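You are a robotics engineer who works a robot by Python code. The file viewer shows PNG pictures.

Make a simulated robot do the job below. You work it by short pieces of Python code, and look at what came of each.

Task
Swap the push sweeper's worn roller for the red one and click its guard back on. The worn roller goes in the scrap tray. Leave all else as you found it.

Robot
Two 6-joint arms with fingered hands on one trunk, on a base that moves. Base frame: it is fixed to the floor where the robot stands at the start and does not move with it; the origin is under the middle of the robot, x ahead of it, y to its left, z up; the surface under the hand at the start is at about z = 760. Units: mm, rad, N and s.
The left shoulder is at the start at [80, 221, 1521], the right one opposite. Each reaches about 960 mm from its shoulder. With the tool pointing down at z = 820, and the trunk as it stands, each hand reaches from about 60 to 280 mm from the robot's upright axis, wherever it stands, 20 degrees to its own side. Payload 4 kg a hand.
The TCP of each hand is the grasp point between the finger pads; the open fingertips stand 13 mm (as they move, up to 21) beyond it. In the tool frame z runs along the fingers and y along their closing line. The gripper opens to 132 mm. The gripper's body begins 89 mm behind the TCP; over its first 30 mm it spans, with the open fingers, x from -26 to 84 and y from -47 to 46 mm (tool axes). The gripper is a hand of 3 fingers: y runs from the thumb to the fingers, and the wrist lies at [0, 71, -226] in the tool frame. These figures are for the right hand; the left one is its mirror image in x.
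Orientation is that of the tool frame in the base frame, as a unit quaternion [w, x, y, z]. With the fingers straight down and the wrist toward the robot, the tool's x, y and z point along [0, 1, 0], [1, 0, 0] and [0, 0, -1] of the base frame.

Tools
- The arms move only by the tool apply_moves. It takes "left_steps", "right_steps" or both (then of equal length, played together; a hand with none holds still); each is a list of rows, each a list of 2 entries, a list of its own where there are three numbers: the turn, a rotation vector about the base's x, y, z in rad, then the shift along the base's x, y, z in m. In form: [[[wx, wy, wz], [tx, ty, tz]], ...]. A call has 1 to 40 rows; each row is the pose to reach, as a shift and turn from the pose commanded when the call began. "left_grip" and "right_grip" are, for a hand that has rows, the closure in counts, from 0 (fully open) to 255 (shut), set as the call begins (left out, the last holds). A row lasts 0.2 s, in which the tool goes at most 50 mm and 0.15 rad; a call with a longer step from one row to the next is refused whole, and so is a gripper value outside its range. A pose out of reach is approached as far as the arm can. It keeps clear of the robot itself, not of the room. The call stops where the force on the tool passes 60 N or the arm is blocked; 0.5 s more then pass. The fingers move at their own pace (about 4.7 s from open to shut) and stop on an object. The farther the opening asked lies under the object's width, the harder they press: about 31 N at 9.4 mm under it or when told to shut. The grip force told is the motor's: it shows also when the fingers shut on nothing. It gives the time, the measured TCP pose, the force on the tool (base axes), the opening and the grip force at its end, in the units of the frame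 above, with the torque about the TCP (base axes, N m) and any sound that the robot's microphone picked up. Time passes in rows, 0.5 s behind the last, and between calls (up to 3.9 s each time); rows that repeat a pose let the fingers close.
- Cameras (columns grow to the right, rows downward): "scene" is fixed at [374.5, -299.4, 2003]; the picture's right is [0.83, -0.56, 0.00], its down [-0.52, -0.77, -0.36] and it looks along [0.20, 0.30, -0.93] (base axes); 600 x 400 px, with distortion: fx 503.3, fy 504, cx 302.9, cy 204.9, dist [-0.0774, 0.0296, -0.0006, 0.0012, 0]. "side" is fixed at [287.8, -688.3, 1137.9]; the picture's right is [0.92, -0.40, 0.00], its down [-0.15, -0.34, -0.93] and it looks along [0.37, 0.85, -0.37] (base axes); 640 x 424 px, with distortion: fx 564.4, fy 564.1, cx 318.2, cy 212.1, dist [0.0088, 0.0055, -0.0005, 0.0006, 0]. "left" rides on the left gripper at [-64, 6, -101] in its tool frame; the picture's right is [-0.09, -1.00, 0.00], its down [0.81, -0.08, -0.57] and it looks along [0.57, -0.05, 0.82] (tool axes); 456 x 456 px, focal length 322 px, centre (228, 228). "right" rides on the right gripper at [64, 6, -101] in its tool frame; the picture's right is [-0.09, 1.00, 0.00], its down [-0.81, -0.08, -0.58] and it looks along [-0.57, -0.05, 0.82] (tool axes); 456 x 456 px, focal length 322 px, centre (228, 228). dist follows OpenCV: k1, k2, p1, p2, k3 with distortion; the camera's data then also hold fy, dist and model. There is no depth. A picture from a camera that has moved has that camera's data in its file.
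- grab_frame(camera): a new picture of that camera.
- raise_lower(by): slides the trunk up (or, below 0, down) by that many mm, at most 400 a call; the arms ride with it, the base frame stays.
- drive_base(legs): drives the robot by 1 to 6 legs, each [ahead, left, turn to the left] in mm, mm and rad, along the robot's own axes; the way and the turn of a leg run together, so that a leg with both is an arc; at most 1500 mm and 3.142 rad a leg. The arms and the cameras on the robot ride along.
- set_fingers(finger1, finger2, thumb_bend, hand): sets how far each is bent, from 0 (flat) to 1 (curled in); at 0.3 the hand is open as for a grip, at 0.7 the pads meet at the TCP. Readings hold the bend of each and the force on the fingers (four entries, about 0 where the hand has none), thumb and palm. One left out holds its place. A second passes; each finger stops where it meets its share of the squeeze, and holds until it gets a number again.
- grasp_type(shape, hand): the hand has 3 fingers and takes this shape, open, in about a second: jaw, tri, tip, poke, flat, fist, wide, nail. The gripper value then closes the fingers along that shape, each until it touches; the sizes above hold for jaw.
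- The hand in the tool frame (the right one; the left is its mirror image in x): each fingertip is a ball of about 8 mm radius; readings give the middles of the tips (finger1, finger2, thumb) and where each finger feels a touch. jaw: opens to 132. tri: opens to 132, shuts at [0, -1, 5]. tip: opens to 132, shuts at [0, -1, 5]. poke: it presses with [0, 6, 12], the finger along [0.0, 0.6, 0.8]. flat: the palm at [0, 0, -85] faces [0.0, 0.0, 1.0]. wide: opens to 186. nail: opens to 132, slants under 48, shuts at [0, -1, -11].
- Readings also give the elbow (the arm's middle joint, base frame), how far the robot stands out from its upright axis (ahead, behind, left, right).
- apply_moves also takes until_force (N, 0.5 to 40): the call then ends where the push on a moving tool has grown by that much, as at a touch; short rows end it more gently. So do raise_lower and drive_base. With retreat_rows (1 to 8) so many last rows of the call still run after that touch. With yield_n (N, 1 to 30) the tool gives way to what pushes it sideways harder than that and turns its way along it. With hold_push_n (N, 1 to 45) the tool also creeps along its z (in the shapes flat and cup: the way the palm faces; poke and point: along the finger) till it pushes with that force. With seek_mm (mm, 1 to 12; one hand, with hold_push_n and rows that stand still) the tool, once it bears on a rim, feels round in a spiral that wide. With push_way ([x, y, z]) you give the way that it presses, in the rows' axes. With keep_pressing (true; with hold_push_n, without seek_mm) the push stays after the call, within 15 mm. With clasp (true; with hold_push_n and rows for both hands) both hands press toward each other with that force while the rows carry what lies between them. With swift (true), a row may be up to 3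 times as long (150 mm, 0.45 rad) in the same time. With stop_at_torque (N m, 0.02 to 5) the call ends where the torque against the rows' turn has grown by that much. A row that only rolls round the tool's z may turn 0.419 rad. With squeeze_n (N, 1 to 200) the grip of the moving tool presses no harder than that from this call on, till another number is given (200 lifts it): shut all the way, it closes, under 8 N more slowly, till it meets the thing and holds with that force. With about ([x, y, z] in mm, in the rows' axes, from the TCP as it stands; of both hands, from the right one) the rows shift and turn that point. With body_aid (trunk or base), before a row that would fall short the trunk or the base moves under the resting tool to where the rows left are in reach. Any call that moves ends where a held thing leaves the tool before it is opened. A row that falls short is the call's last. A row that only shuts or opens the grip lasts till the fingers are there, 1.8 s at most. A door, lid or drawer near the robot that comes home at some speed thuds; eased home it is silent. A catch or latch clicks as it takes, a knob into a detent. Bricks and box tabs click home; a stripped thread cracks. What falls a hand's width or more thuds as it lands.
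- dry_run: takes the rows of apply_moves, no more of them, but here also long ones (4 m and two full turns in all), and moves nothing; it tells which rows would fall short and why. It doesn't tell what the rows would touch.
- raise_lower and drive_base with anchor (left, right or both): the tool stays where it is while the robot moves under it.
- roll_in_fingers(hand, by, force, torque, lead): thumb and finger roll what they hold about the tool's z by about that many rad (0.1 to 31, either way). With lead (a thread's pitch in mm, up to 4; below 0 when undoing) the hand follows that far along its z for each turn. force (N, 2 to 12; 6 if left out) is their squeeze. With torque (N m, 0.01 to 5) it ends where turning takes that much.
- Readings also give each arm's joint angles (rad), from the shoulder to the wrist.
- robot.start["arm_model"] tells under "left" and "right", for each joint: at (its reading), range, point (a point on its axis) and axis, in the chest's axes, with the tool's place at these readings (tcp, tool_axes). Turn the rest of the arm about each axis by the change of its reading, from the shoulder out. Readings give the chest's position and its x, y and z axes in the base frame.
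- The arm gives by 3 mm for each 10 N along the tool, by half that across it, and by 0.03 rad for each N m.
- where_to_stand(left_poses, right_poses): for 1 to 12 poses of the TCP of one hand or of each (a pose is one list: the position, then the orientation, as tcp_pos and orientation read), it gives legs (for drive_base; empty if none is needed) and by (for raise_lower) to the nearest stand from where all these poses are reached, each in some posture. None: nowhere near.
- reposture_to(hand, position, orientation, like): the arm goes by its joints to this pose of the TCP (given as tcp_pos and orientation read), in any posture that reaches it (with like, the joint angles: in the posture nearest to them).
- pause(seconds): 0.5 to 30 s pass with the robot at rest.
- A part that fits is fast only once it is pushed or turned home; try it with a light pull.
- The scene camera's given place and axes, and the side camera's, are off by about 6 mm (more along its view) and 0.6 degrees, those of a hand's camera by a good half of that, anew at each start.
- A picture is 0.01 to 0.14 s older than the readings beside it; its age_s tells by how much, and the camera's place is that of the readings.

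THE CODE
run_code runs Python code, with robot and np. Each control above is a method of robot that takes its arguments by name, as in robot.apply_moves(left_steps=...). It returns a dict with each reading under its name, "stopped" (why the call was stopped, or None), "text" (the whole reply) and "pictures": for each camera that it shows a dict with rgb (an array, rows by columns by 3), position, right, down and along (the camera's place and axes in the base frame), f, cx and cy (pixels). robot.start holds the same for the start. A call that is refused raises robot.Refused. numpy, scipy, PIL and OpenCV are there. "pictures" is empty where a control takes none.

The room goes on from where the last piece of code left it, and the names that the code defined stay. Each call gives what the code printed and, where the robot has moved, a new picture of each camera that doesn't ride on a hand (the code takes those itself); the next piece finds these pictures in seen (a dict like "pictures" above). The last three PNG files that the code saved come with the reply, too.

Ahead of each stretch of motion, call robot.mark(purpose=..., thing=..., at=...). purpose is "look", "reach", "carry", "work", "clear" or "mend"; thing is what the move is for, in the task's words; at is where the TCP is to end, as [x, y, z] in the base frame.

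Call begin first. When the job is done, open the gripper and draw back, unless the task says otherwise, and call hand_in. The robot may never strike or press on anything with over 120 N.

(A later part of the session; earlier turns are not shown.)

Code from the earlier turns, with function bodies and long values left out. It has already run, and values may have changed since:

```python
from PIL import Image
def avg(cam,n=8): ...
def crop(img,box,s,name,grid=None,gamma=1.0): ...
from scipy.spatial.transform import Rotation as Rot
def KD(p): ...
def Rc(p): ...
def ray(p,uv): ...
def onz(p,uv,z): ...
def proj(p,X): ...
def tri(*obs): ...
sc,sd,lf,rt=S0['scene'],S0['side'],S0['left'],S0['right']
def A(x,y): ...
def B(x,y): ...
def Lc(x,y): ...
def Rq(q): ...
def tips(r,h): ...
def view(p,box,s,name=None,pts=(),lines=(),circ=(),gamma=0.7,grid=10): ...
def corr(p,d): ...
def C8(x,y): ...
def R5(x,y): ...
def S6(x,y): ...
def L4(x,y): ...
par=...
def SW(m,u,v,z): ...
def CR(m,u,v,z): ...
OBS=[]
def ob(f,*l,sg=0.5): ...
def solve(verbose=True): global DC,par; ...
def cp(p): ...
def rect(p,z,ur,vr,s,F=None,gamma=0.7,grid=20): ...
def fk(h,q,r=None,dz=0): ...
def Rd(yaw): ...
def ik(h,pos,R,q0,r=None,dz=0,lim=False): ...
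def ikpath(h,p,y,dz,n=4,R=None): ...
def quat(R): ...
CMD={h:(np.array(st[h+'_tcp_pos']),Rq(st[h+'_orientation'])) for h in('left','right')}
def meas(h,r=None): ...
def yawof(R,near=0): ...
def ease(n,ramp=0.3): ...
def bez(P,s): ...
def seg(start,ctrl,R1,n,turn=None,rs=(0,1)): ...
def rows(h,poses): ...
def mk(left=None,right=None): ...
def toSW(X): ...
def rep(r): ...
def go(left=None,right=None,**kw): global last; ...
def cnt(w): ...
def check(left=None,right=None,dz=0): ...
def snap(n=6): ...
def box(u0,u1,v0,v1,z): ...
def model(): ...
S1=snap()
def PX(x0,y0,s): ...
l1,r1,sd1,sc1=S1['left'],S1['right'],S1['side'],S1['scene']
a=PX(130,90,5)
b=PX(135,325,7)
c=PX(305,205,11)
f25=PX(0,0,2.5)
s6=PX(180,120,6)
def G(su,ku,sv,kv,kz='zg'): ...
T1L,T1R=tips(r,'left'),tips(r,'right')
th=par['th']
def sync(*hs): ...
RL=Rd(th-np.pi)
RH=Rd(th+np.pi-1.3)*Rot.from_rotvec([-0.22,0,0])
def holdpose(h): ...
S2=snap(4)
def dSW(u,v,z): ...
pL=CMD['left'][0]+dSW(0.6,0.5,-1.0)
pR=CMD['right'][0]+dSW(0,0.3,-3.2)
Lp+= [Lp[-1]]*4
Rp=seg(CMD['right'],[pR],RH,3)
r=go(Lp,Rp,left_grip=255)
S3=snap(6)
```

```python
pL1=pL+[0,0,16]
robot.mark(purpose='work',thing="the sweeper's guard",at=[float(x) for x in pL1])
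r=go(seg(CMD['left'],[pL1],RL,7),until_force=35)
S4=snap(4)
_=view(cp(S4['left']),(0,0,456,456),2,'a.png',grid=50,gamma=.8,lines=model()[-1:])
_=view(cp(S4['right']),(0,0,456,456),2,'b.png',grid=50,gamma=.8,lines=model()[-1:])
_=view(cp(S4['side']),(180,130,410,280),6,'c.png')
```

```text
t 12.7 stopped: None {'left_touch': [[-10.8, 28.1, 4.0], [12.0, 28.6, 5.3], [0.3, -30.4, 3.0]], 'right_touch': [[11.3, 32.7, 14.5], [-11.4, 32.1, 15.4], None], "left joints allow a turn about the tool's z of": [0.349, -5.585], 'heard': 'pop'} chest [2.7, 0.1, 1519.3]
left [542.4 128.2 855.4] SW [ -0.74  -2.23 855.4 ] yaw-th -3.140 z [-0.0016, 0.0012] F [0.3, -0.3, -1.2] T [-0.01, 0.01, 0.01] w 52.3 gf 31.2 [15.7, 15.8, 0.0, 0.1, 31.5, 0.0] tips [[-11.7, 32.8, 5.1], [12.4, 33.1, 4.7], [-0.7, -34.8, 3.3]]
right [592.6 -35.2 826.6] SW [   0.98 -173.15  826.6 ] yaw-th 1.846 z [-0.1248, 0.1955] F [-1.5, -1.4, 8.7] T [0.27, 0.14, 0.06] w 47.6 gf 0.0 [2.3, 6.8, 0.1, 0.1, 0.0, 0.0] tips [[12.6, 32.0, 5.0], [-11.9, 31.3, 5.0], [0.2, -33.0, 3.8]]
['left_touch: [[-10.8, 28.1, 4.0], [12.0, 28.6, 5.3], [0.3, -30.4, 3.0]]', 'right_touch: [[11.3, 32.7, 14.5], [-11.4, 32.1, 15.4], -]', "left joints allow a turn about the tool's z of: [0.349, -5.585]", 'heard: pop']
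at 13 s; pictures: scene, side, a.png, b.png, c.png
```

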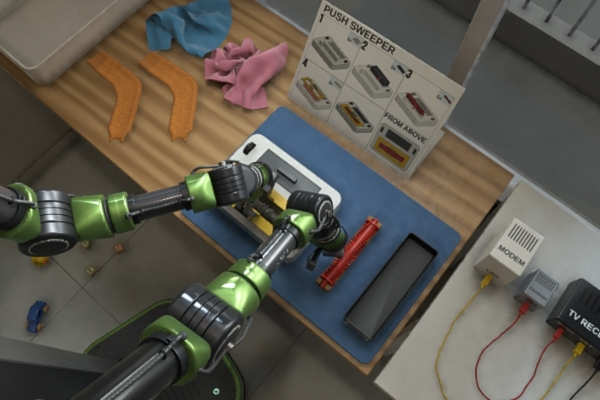

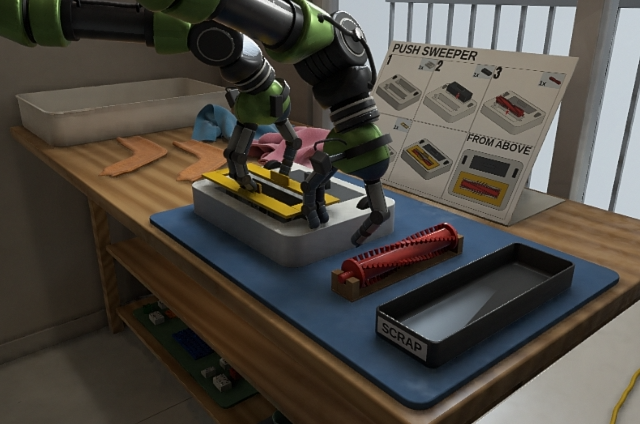

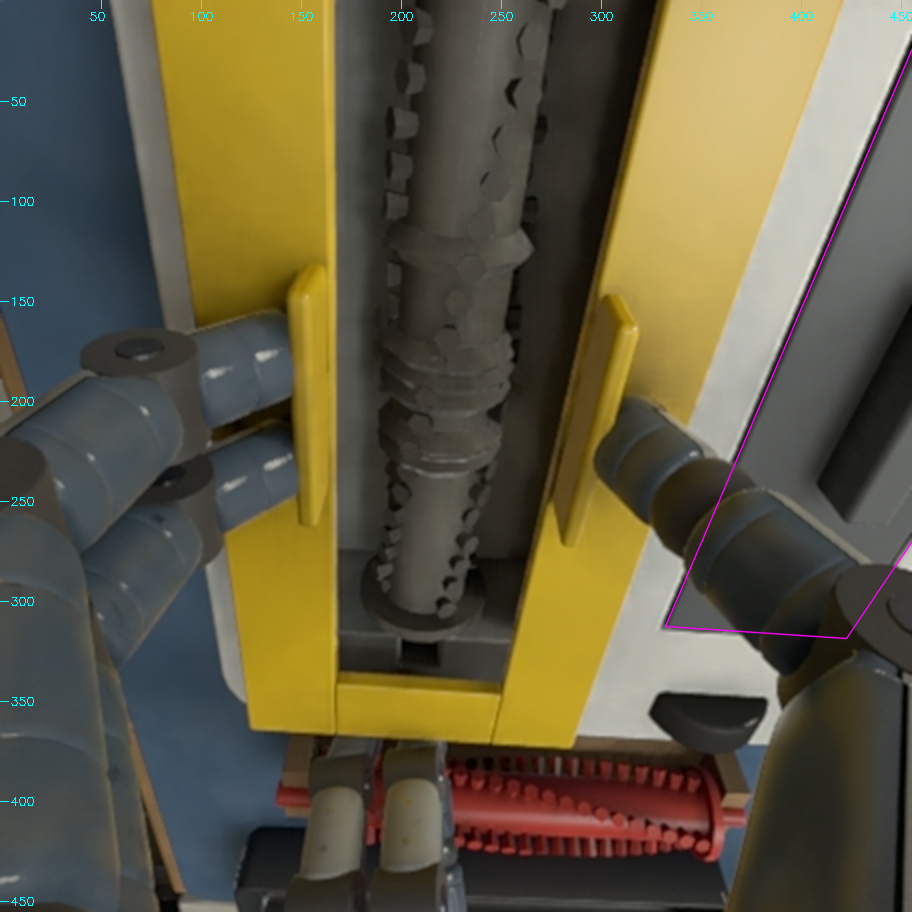

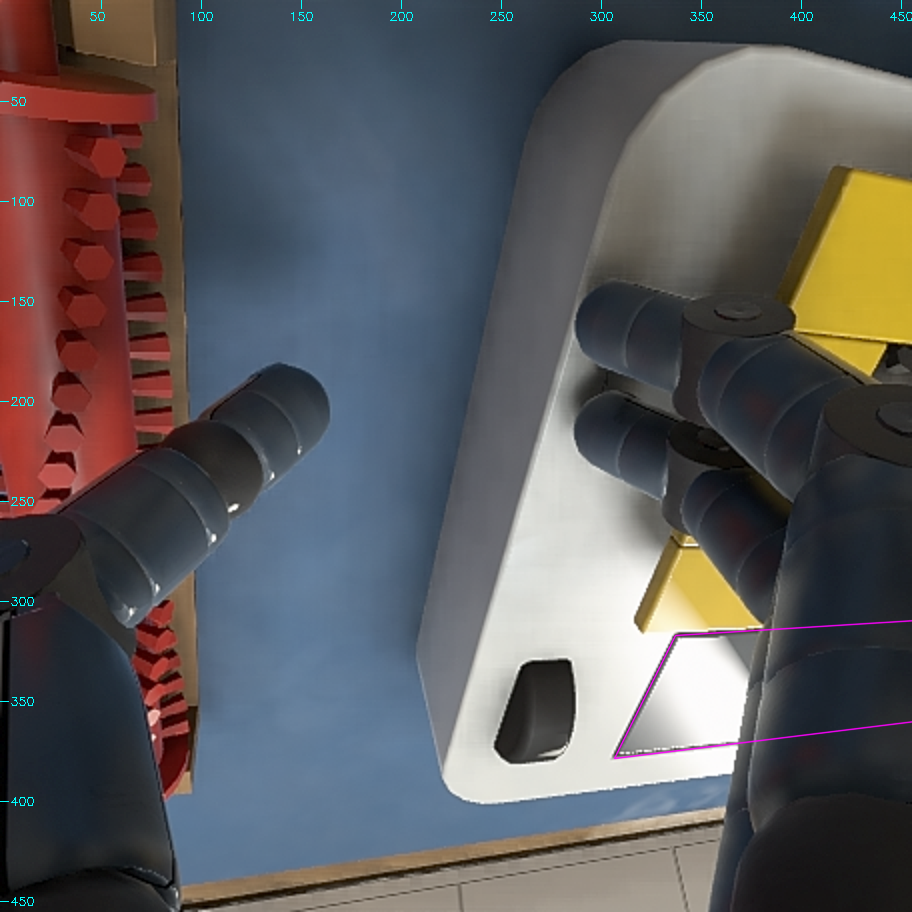

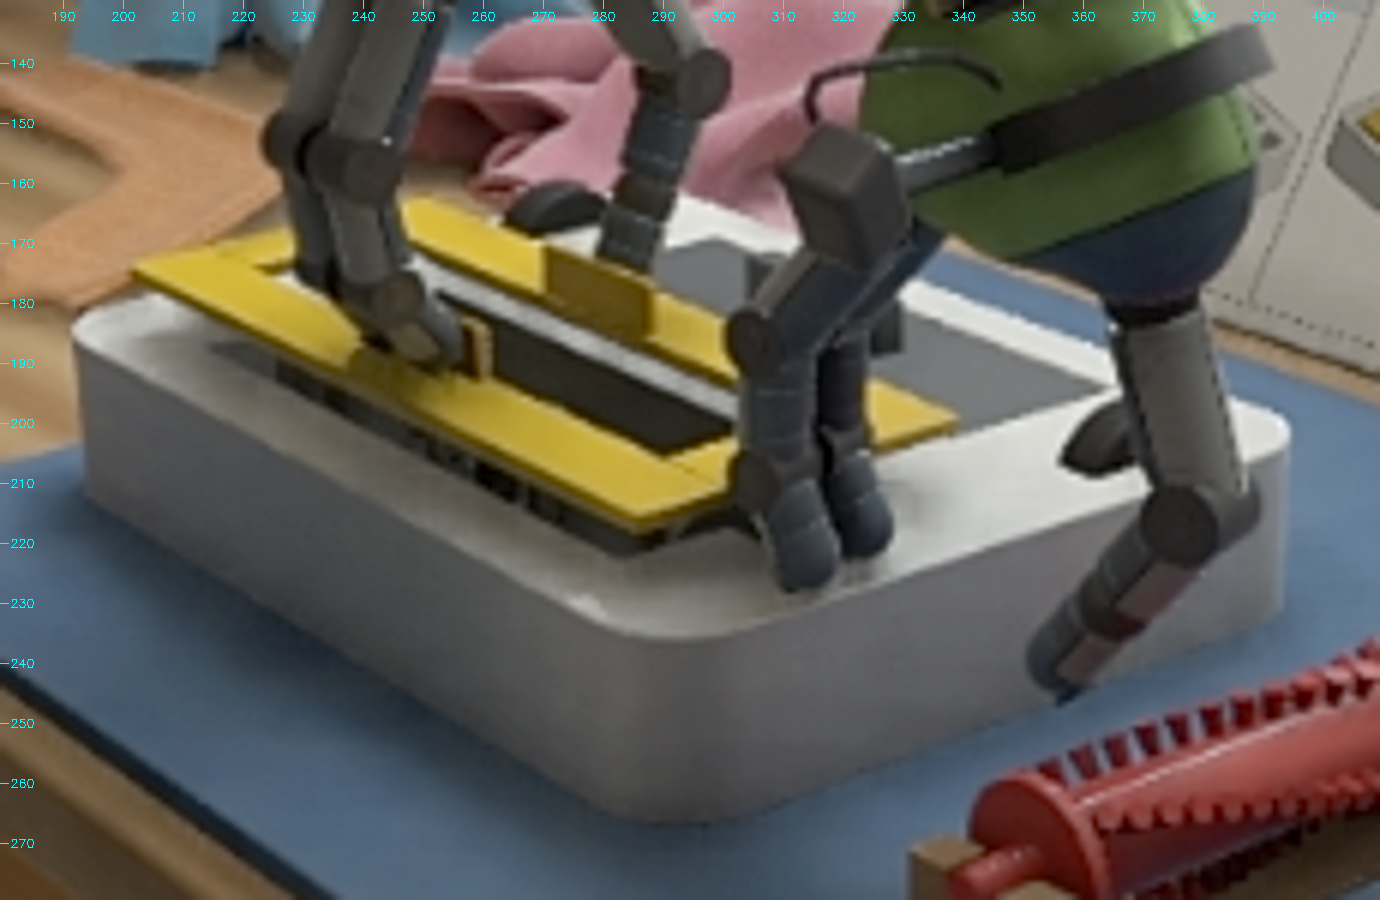

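```python
pA=SW(par,0,255,1005)
Lp=seg(CMD['left'],[SW(par,0,4,885),SW(par,0,110,960),pA],RL,14)
RR=Rd(th+np.pi)
Rp=[CMD['right']]*3+seg(CMD['right'],[SW(par,0,-178,880),SW(par,0,-90,885),SW(par,0,0,870)],RR,14)
check(Lp,Rp)
robot.mark(purpose='carry',thing="the sweeper's guard",at=[float(x) for x in pA])
r=go(Lp,Rp)
S5=snap(8)
_=view(cp(S5['right']),(0,0,456,456),2.5,'a.png',grid=50,gamma=.6)
_=view(cp(S5['side']),(180,60,410,250),6,'b.png')
_=view(cp(S5['left']),(0,0,456,456),2,'c.png',grid=50,gamma=.8)
```

```text
left min margin -0.24 at 13 err 0.0 max step [27.466, 0.0] q end [ 0.39 -0.05  0.    1.99  0.07 -1.24 -3.25]
right min margin 0.45 at 16 err 0.0 max step [18.359, 0.12] q end [-0.7   0.42  0.    0.98 -0.37 -0.78 -2.55]
arm-arm dist [160, 167, 181, 200, 219, 234, 242, 249, 255, 264, 273, 280, 282, 277, 269, 265, 263]
left hand would fall short: row 10, 11, 12, 13, 14, 15, 16, 17 (row 10: joint 6 at its end (1 is at the shoulder); short by 12.0 mm and 0.017 rad; no clear posture reaches the last pose from here; it does with the base 100.0 mm ahead and 0.0 to the left; it does with the tool turned by [0.07, -0.244, 0.0] rad about the base axes; with body_aid the robot looks for a place from which the rows are in reach)
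left fingertips at the last pose, as now bent (base frame): [[434.0, 375.0, 1000.0], [441.0, 352.0, 1000.0], [503.0, 383.0, 1002.0]]
right fingertips at the last pose, as now bent (base frame): [[514.0, 109.0, 865.0], [507.0, 132.0, 865.0], [573.0, 139.0, 865.0]]
t 15.2 stopped: None {'left_touch': [[-11.6, 28.0, 4.5], [12.0, 29.8, 5.1], [-0.4, -29.8, 3.6]], 'left hand out of reach, approached as far as the arm can': 'row 10 (row 10: joint 6 at its end (1 is at the shoulder); short by 14.0 mm and 0.0 rad)', "left joints allow a turn about the tool's z of": [0.0, -1.571], "right joints allow a turn about the tool's z of": [0.873, -0.698]} chest [2.7, 1.8, 1519.6]
left [489.7 299.6 975.9] SW [ -2.58 177.08 975.9 ] yaw-th -3.143 z [-0.0008, -0.0044] F [-1.1, 0.5, 0.2] T [0.0, 0.0, 0.01] w 52.3 gf 31.1 [15.8, 15.7, 0.0, 0.0, 31.6, 0.0] tips [[-11.7, 32.8, 5.1], [12.4, 33.1, 4.7], [-0.7, -34.8, 3.3]]
right [570.   34.1 874.7] SW [  -1.   -100.29  874.7 ] yaw-th 2.496 z [-0.1072, 0.0423] F [-0.2, 0.2, -0.7] T [-0.01, 0.03, -0.02] w 47.8 gf 0.0 [0.1, 0.0, 0.0, 0.0, 0.1, 0.1] tips [[12.6, 32.0, 5.0], [-12.1, 31.6, 6.2], [0.2, -33.0, 3.8]]
['left_touch: [[-11.6, 28.0, 4.5], [12.0, 29.8, 5.1], [-0.4, -29.8, 3.6]]', 'left hand out of reach, approached as far as the arm can: row 10 (row 10: joint 6 at its end (1 is at the shoulder); short by 14.0 mm and 0.0 rad)', "left joints allow a turn about the tool's z of: [0.0, -1.571]", "right joints allow a turn about the tool's z of: [0.873, -0.698]"]
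at 15 s; pictures: scene, side, a.png, b.png, c.png
```

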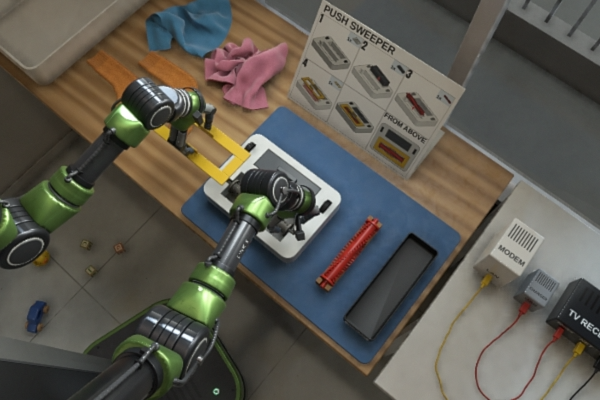

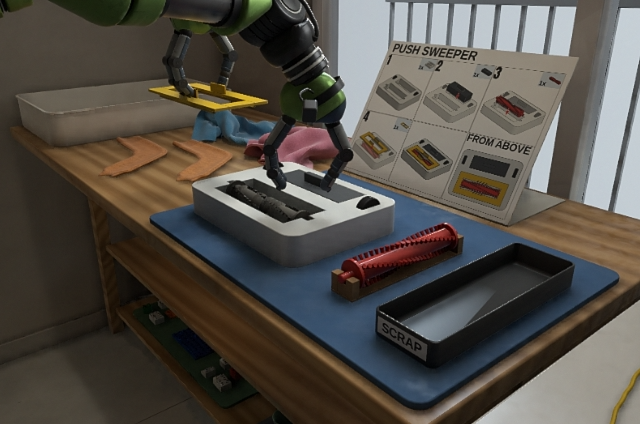

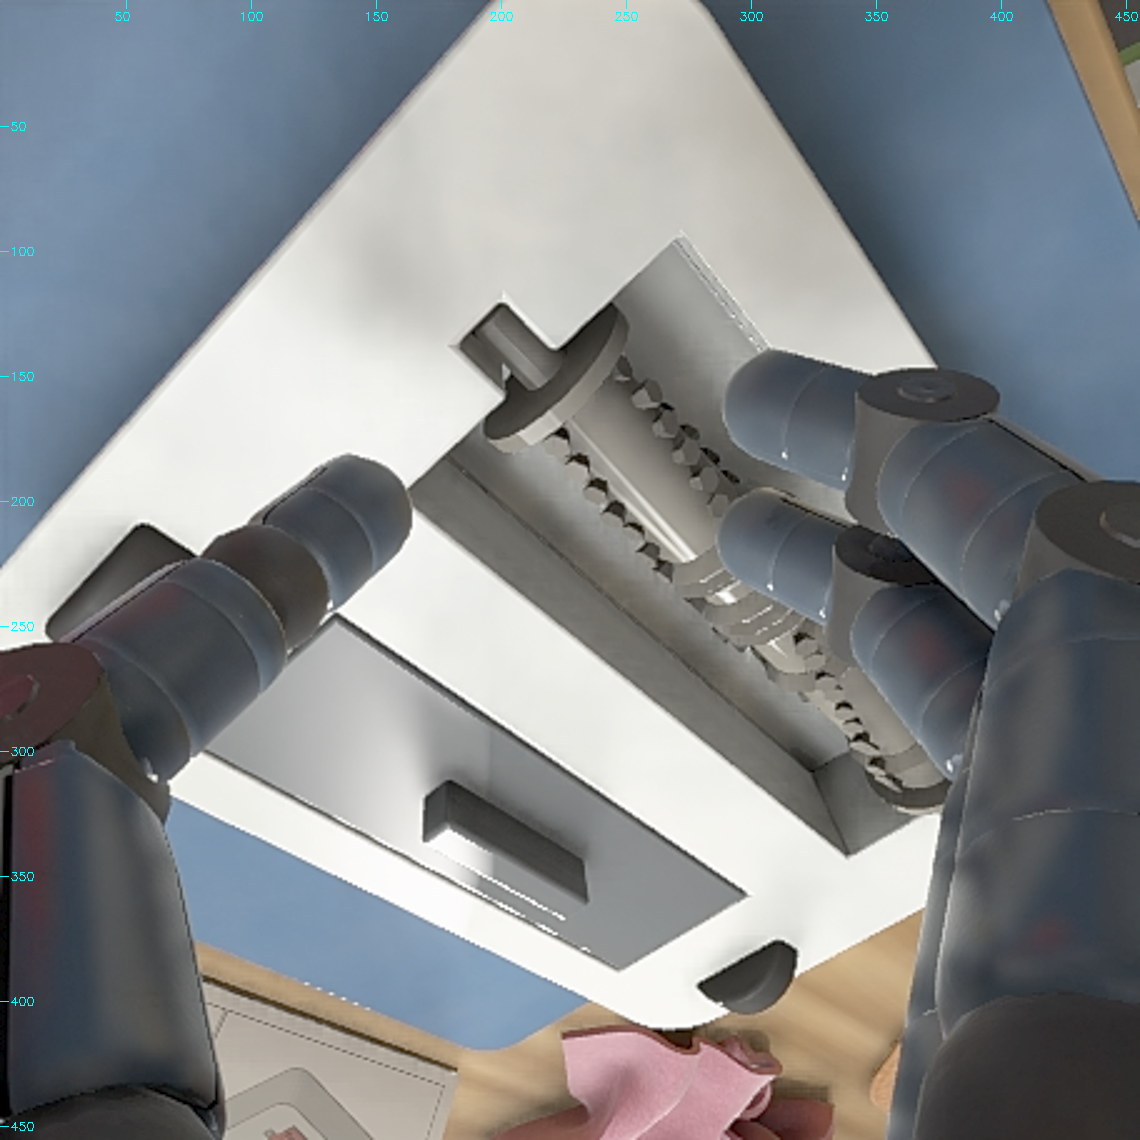

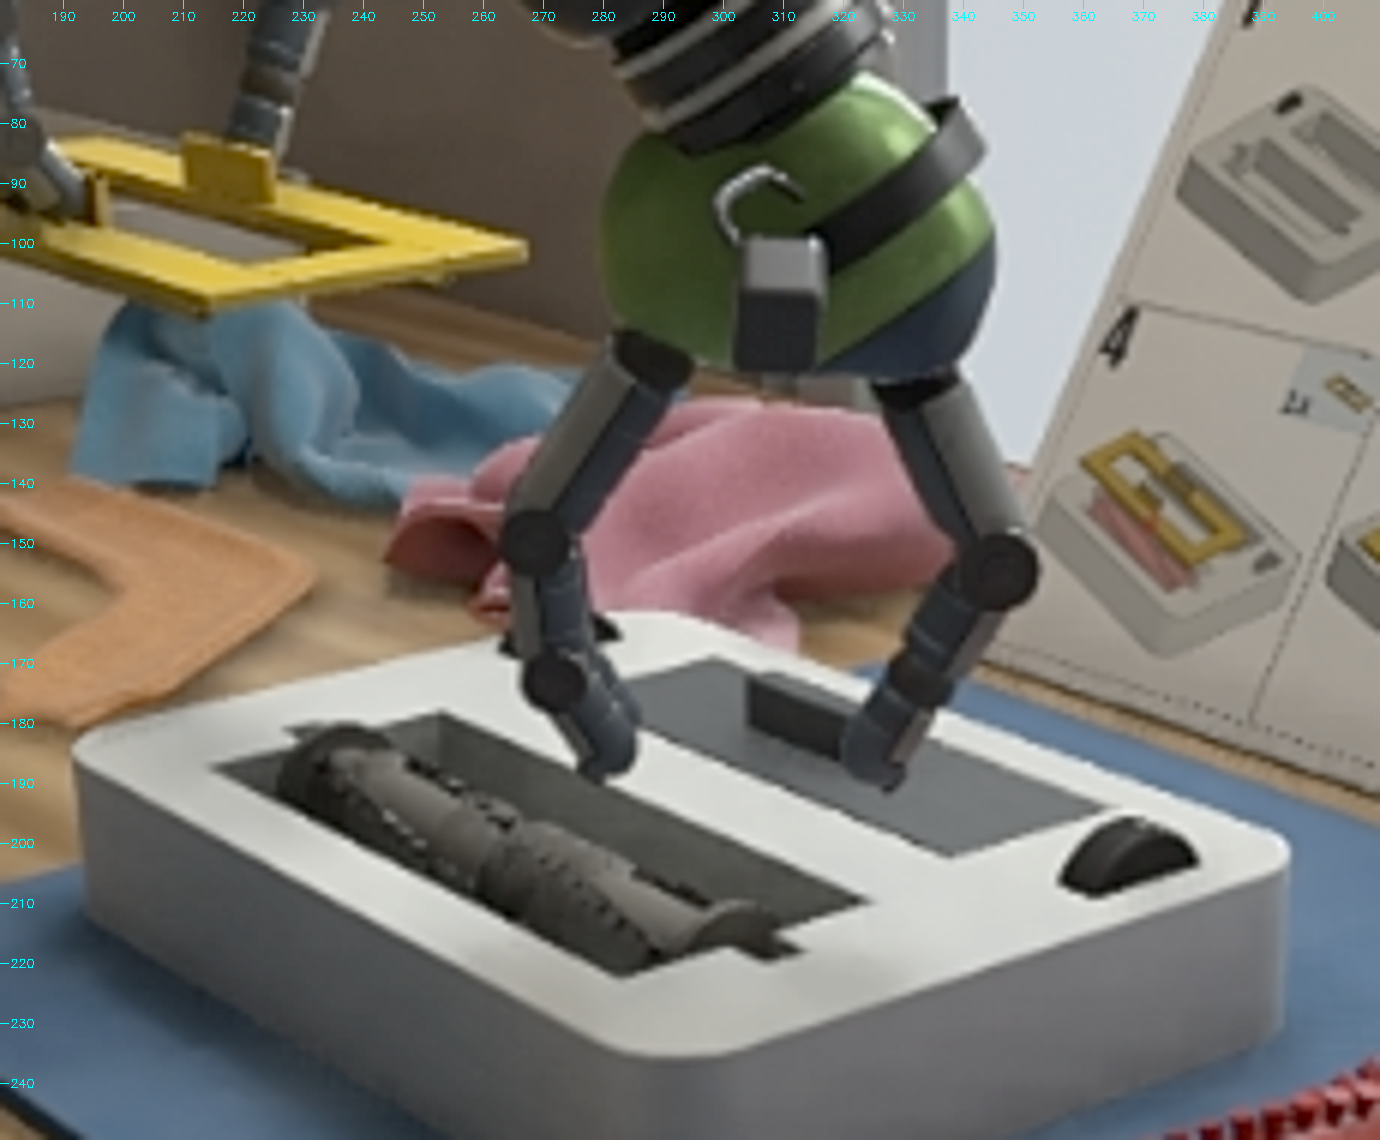

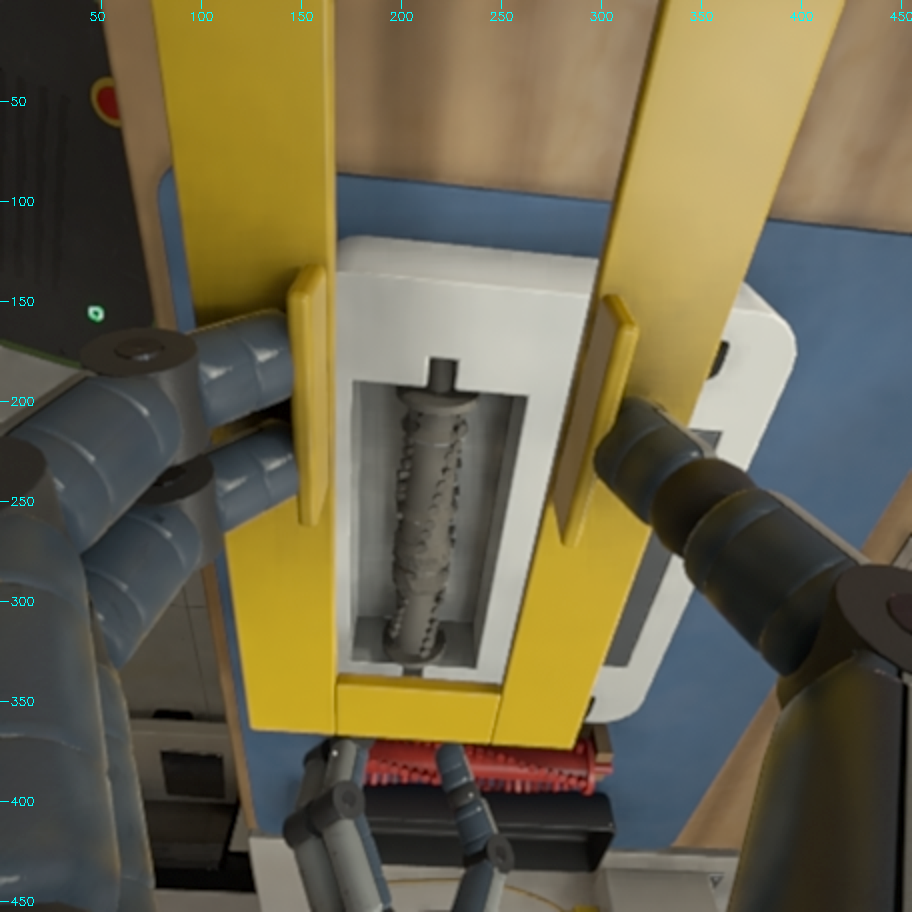

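```python
sync('left','right')
_=view(cp(S5['right']),(150,80,330,240),7,'a.png',gamma=1.2)
_=view(cp(S5['left']),(165,168,275,345),6,'b.png',gamma=1)
_=view(cp(S5['side']),(135,70,275,120),10,'c.png',gamma=.9)
```

```text
at 15 s; pictures: a.png, b.png, c.png
```

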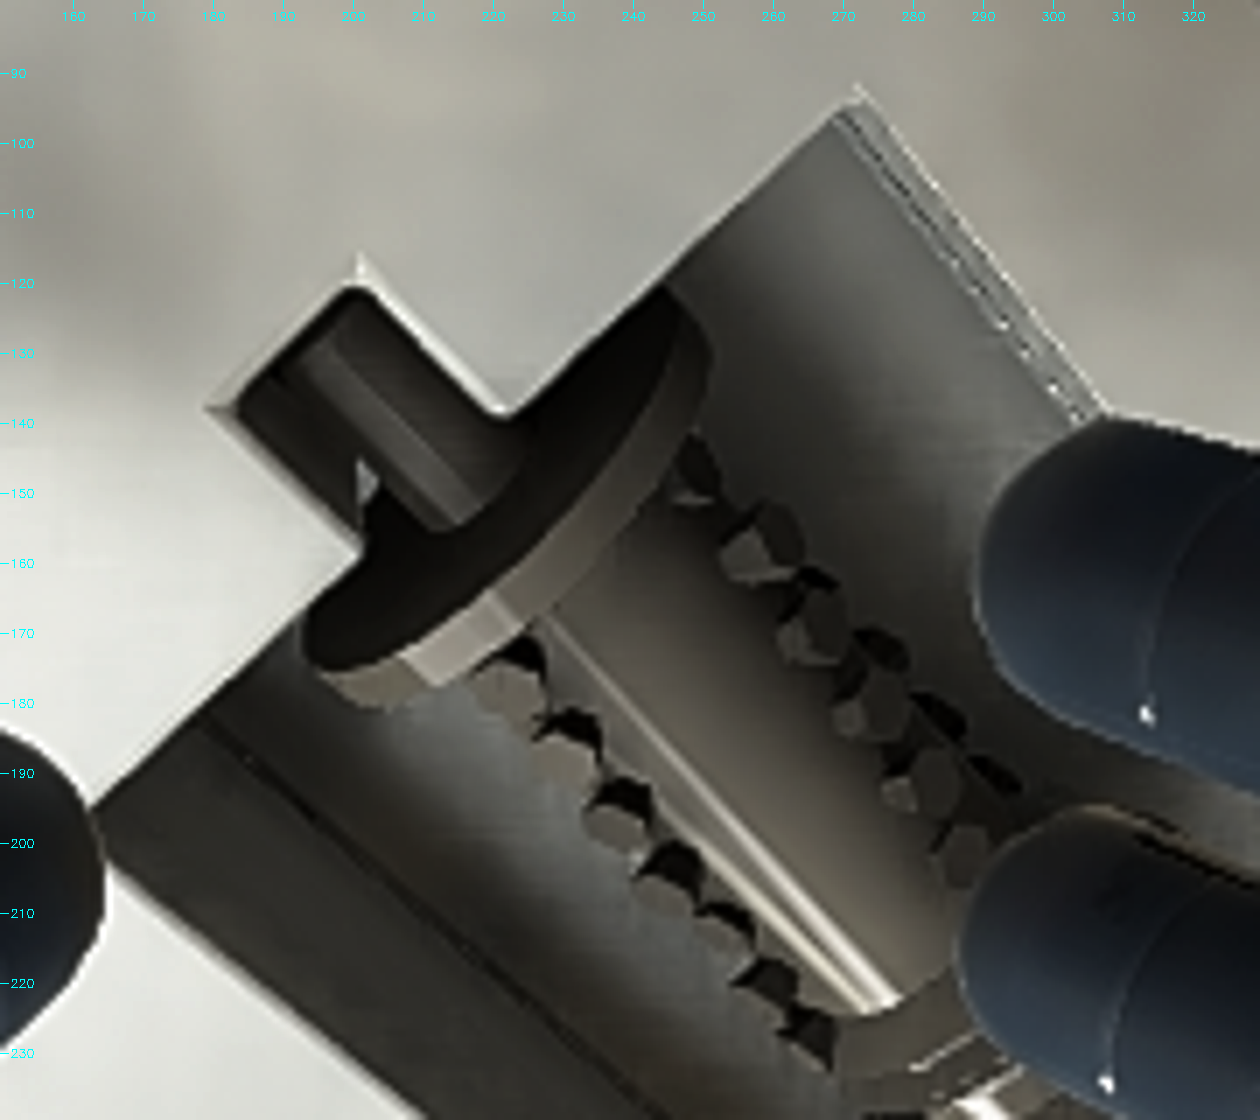

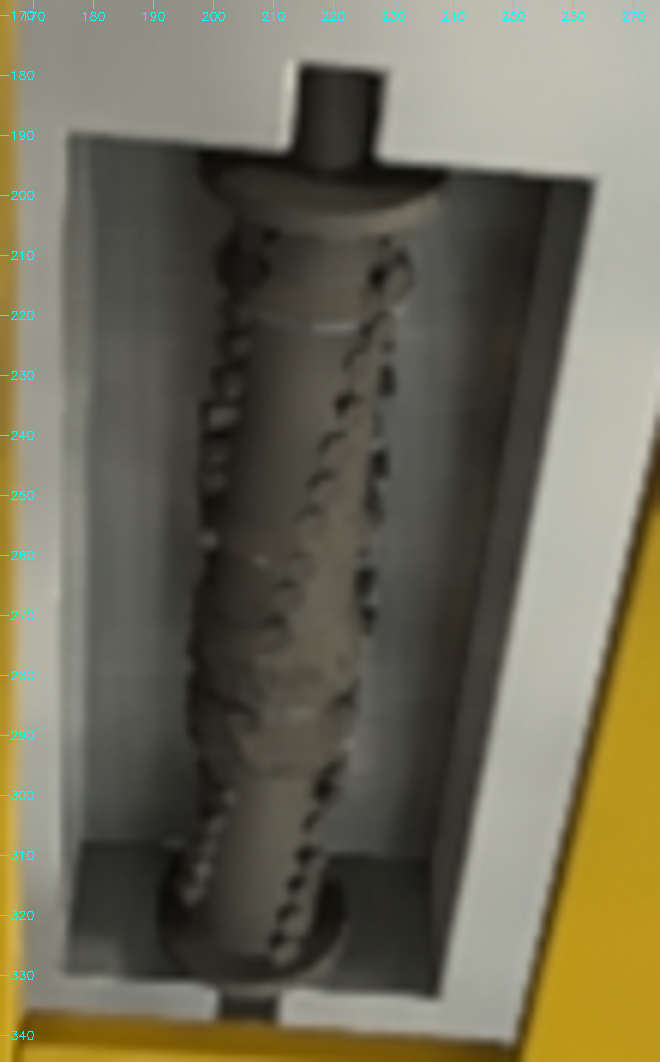

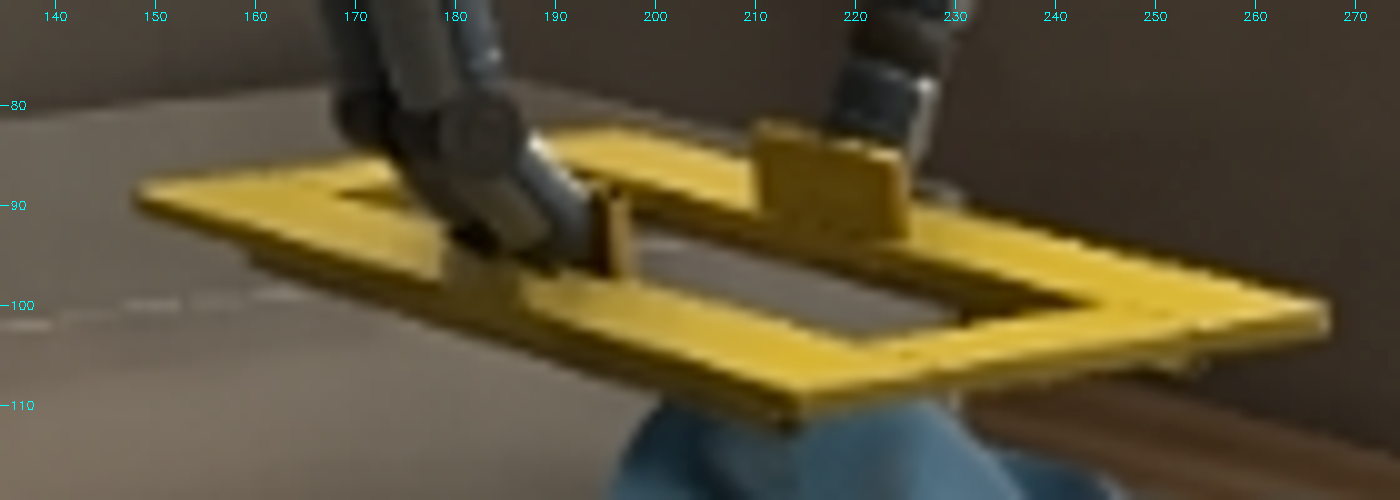

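```python
l5,r5,sd5=S5['left'],S5['right'],S5['side']
a=PX(150,80,7);b=PX(165,168,6);s6=PX(180,60,6)
par.update(ca=40,cb=99,sa=7,sb=114,zf=778)
ob(G(-1,'ca',-1,'cb','zb'),(r5,a(857,95)),(l5,b(62,975)),(sd5,s6(624,978)))
ob(G(1,'ca',-1,'cb','zb'),(l5,b(441,999)),(sd5,s6(876,902)))
ob(G(1,'ca',1,'cb','zb'),(r5,f25(848,857)),(l5,b(598,179)),(sd5,s6(441,711)))
ob(G(-1,'ca',1,'cb','zb'),(l5,b(66,130)),(sd5,s6(210,767)))
ob(G(1,'ca',1,'cb','zf'),(r5,f25(814,772)))
ob(G(1,'ca',-1,'cb','zf'),(l5,b(430,857)))
ob(G(-1,'sa',-1,'sb','zb'),(r5,a(358,283)))
ob(G(1,'sa',-1,'sb','zb'),(r5,a(232,410)))
ob(G(-1,'sa',-1,'cb','zb'),(r5,a(502,423)),(l5,b(292,152)))
ob(G(1,'sa',-1,'cb','zb'),(r5,a(369,548)) ) 
OBS.pop(-2)
ob(G(-1,'sa',1,'cb','zb'),(l5,b(292,152)))
ob(G(1,'sa',1,'cb','zb'),(l5,b(378,159)))
ob(G(-1,'sa',1,'sb','zb'),(l5,b(299,62)))
ob(G(1,'sa',1,'sb','zb'),(l5,b(388,70)))
ob(G(1,'b0',-1,'bl','zb'),(r5,f25(337,612)))
ob(G(1,'b0',1,'bl','zb'),(r5,f25(749,895)))
ob(G(1,'b1',1,'bl','zb'),(r5,f25(619,971)))
solve(); th=par['th']
def rollerlines(c,ax,R=18,rp=5.5,L1=92,L2=96,L3=112,rc=11.5):
    ax=np.array(ax)/np.linalg.norm(ax); e1=np.cross(ax,[0,0,1]);e1/=np.linalg.norm(e1);e2=np.cross(e1,ax); t=np.linspace(0,2*np.pi,41)
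    circ=lambda s,r:[c+ax*s+r*(np.cos(x)*e1+np.sin(x)*e2) for x in t]
    return [circ(s*k,r) for k in(1,-1) for s,r in[(L1,R),(L2,R),(L2,rp),(L3,rp)]]+[[c-ax*L1+k*rc*e1,c+ax*L1+k*rc*e1] for k in(1,-1)]
W=rollerlines(SW(par,0,0,802),dSW(0,1,0)); Rr=rollerlines(CR(par,109.5,0,797),CR(par,1,0,0)-CR(par,0,0,0))
_=view(cp(r5),(150,80,400,350),5,'a.png',gamma=1,lines=W)
_=view(cp(S4['left']),(130,250,390,440),5,'b.png',gamma=.7,lines=W[4:8]+Rr)
_=view(cp(rt),(200,110,330,230),8,'c.png',gamma=.9,lines=Rr)
```

```text
{'cx': (542.4, 0.1), 'cy': (130.3, 0.1), 'th': (0.287, 0.001), 'zg': (824.7, 0.5), 'ga': (49.7, 0.2), 'gb': (121.8, 0.2), 'wa': (23.9, 0.1), 'wb': (97.0, 0.3), 'tl': (25.0, 0.2), 'tz': (839.5, 0.6), 'tt': (6.2, 0.4), 'zb': (819.7, 0.5), 'b0': (75.3, 0.3), 'b1': (135.3, 0.5), 'bl': (89.8, 0.2), 'rx': (558.1, 0.3), 'ry': (-121.4, 0.3), 'rth': (0.286, 0.003), 'rz': (797.0, 0.6), 'rw': (20.0, 0.2), 'ri': (7.9, 0.4), 'rd': (12.0, 0.3), 'zm': (769.7, 0.7), 'rl': (220.7, 0.7), 'ca': (39.9, 0.3), 'cb': (100.3, 0.3), 'sa': (6.6, 0.2), 'sb': (114.8, 0.3), 'zf': (781.9, 1.0)}
scene [ 1.9   1.05 -8.13] [ 0.31 -0.31 -0.17]
side [-0.58  0.87 -3.74] [0.19 0.35 0.01]
left [ 1.47 -0.81  0.94] [-0.2  -0.44  0.16]
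right [ 1.29  4.51 -0.42] [-0.11  0.05  0.4 ]
rms 0.7230475837837528 [(18, 'side', array([2.24, 0.03])), (22, 'side', array([ 2.61, -0.14])), (56, 'right', array([-0.26, -2.01]))]
at 15 s; pictures: a.png, b.png, c.png
```

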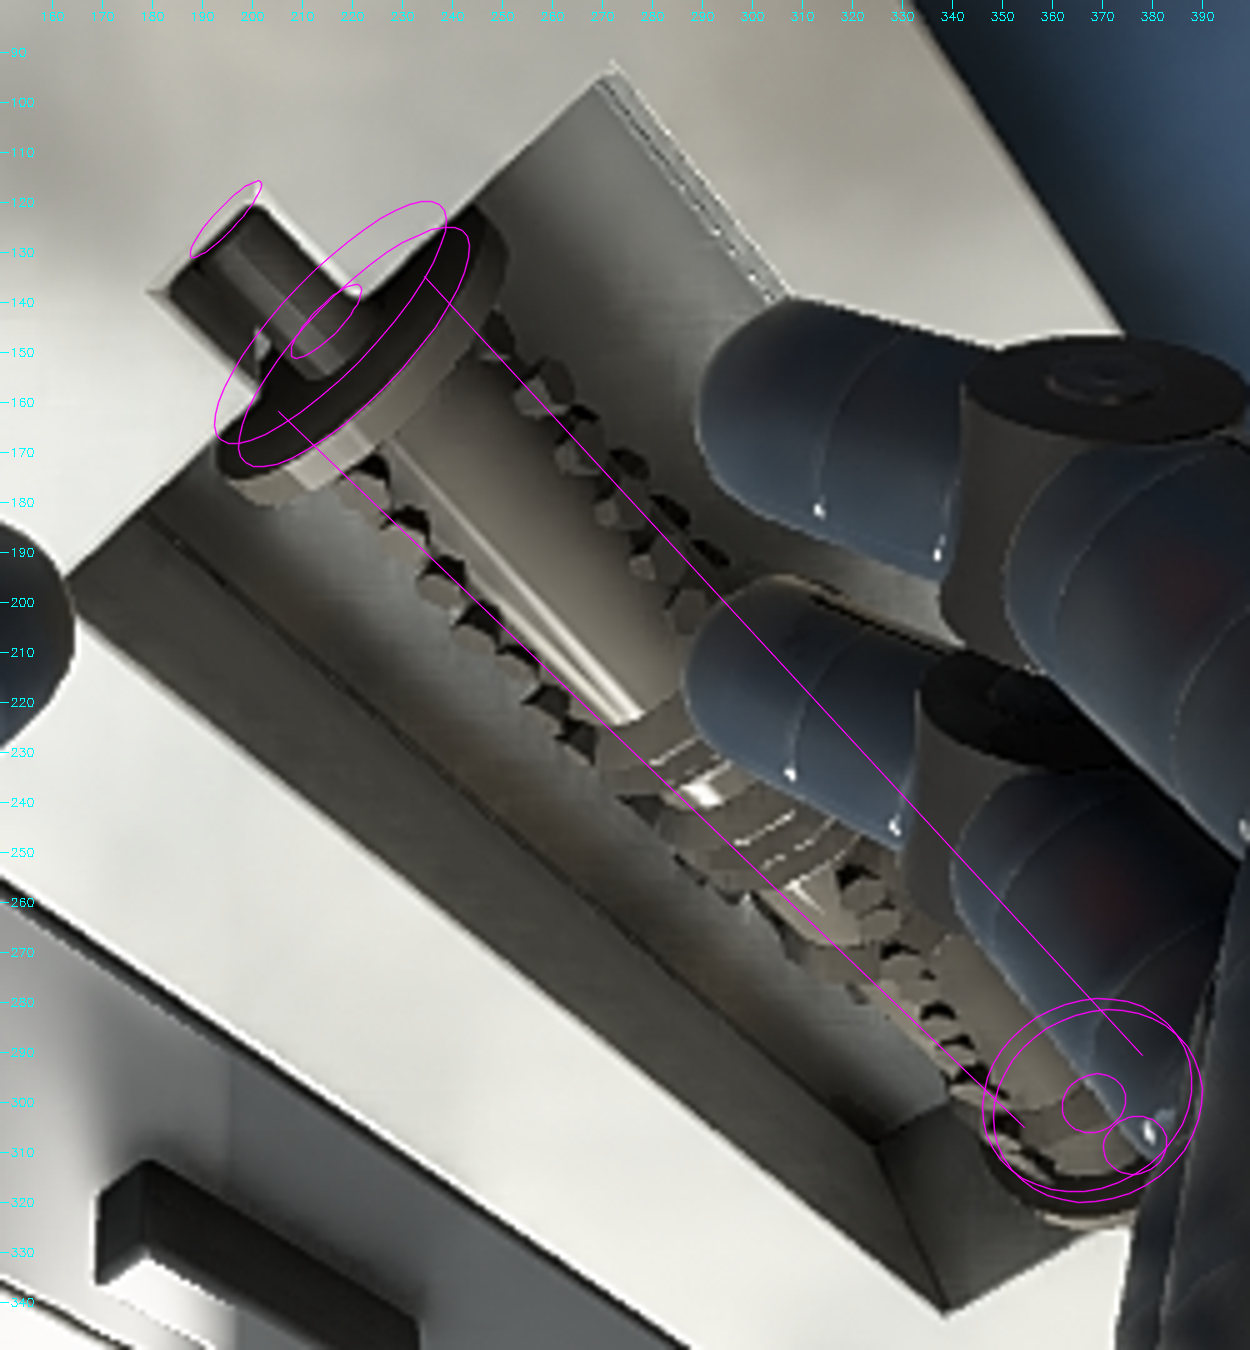

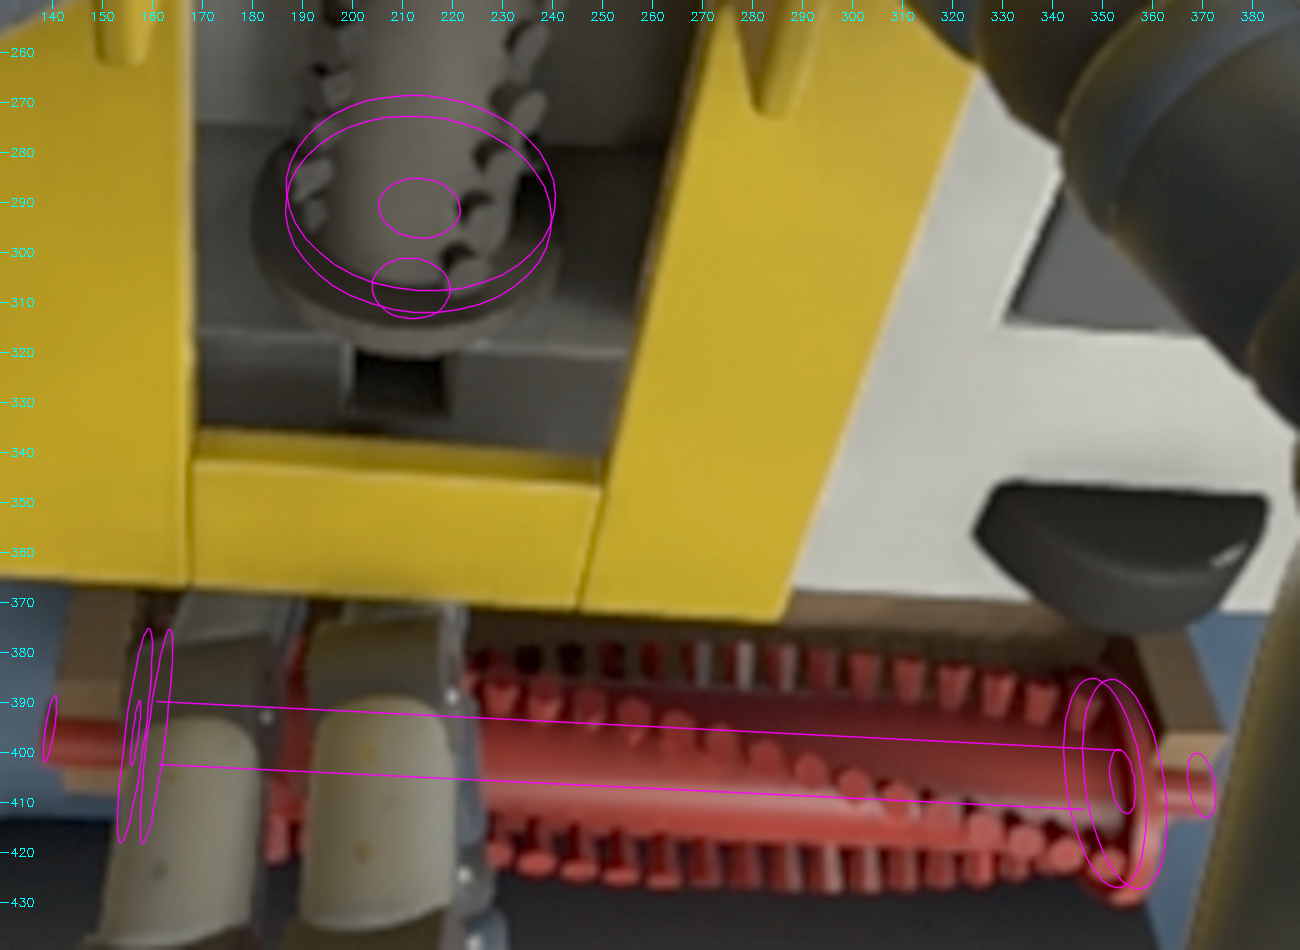

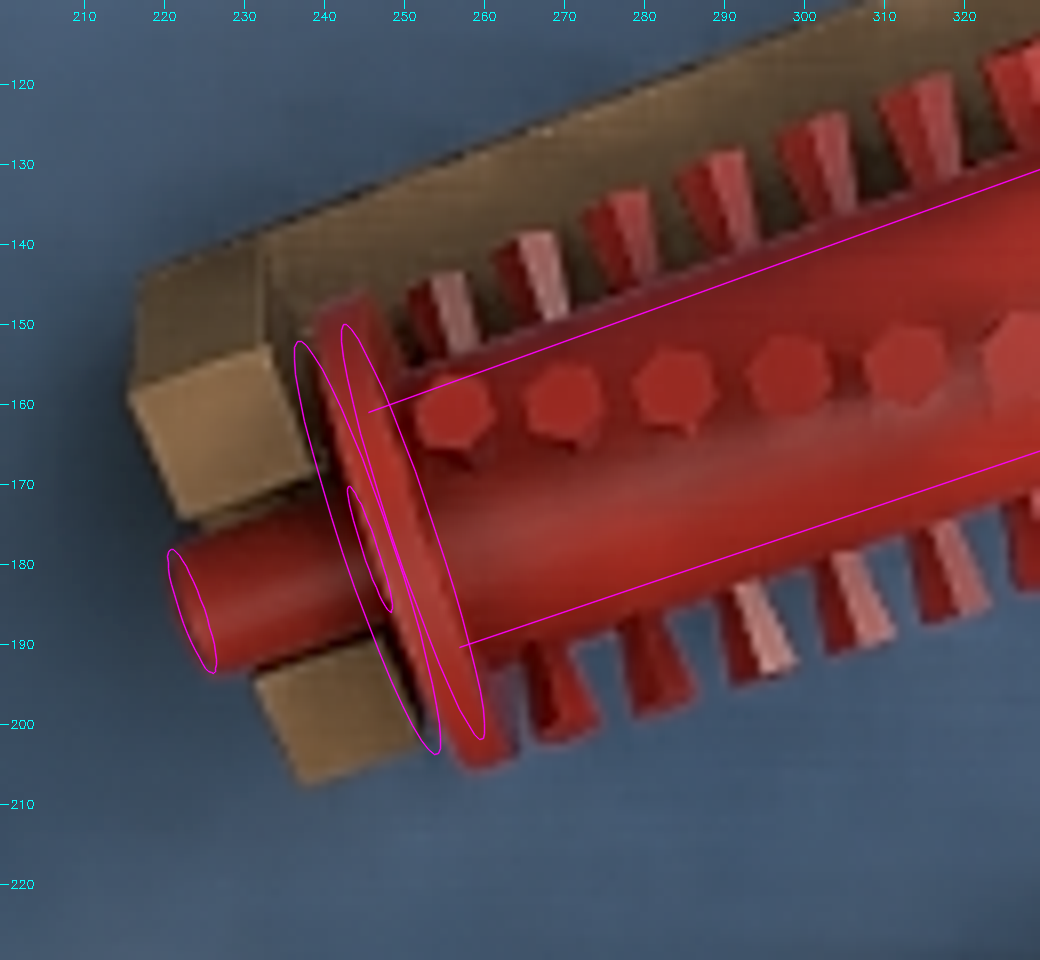

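```python
def rollerlines(c,ax,R=20,rp=6,L1=90.5,L2=95,L3=112,rc=12):
    ax=np.array(ax)/np.linalg.norm(ax); e1=np.cross(ax,[0,0,1]);e1/=np.linalg.norm(e1);e2=np.cross(e1,ax); t=np.linspace(0,2*np.pi,41)
    circ=lambda s,r:[c+ax*s+r*(np.cos(x)*e1+np.sin(x)*e2) for x in t]
    return [circ(s*k,r) for k in(1,-1) for s,r in[(L1,R),(L2,R),(L2,rp),(L3,rp)]]+[[c-ax*L1+k*rc*e1,c+ax*L1+k*rc*e1] for k in(1,-1)]
W=rollerlines(SW(par,0,0,806),dSW(0,1,0))
A1=view(cp(r5),(170,100,290,220),6,gamma=1,lines=W);A2=view(cp(S4['left']),(155,230,275,350),6,gamma=.6,lines=W)
Image.fromarray(np.hstack([A1,A2])).save('a.png')
pT,RT=meas('right')
ims=[]
for x0 in (12,0):
    F=lambda u,v,z:(pT+RT.apply(np.stack([np.full(len(u),x0),v,-u],1))).T
    ims.append(rect(sd5,0,(-25,70),(10,80) if x0 else (-80,-10),9,F,grid=10,gamma=.6))
Image.fromarray(np.hstack(ims)).save('b.png')
```

```text
at 15 s; pictures: a.png, b.png
```

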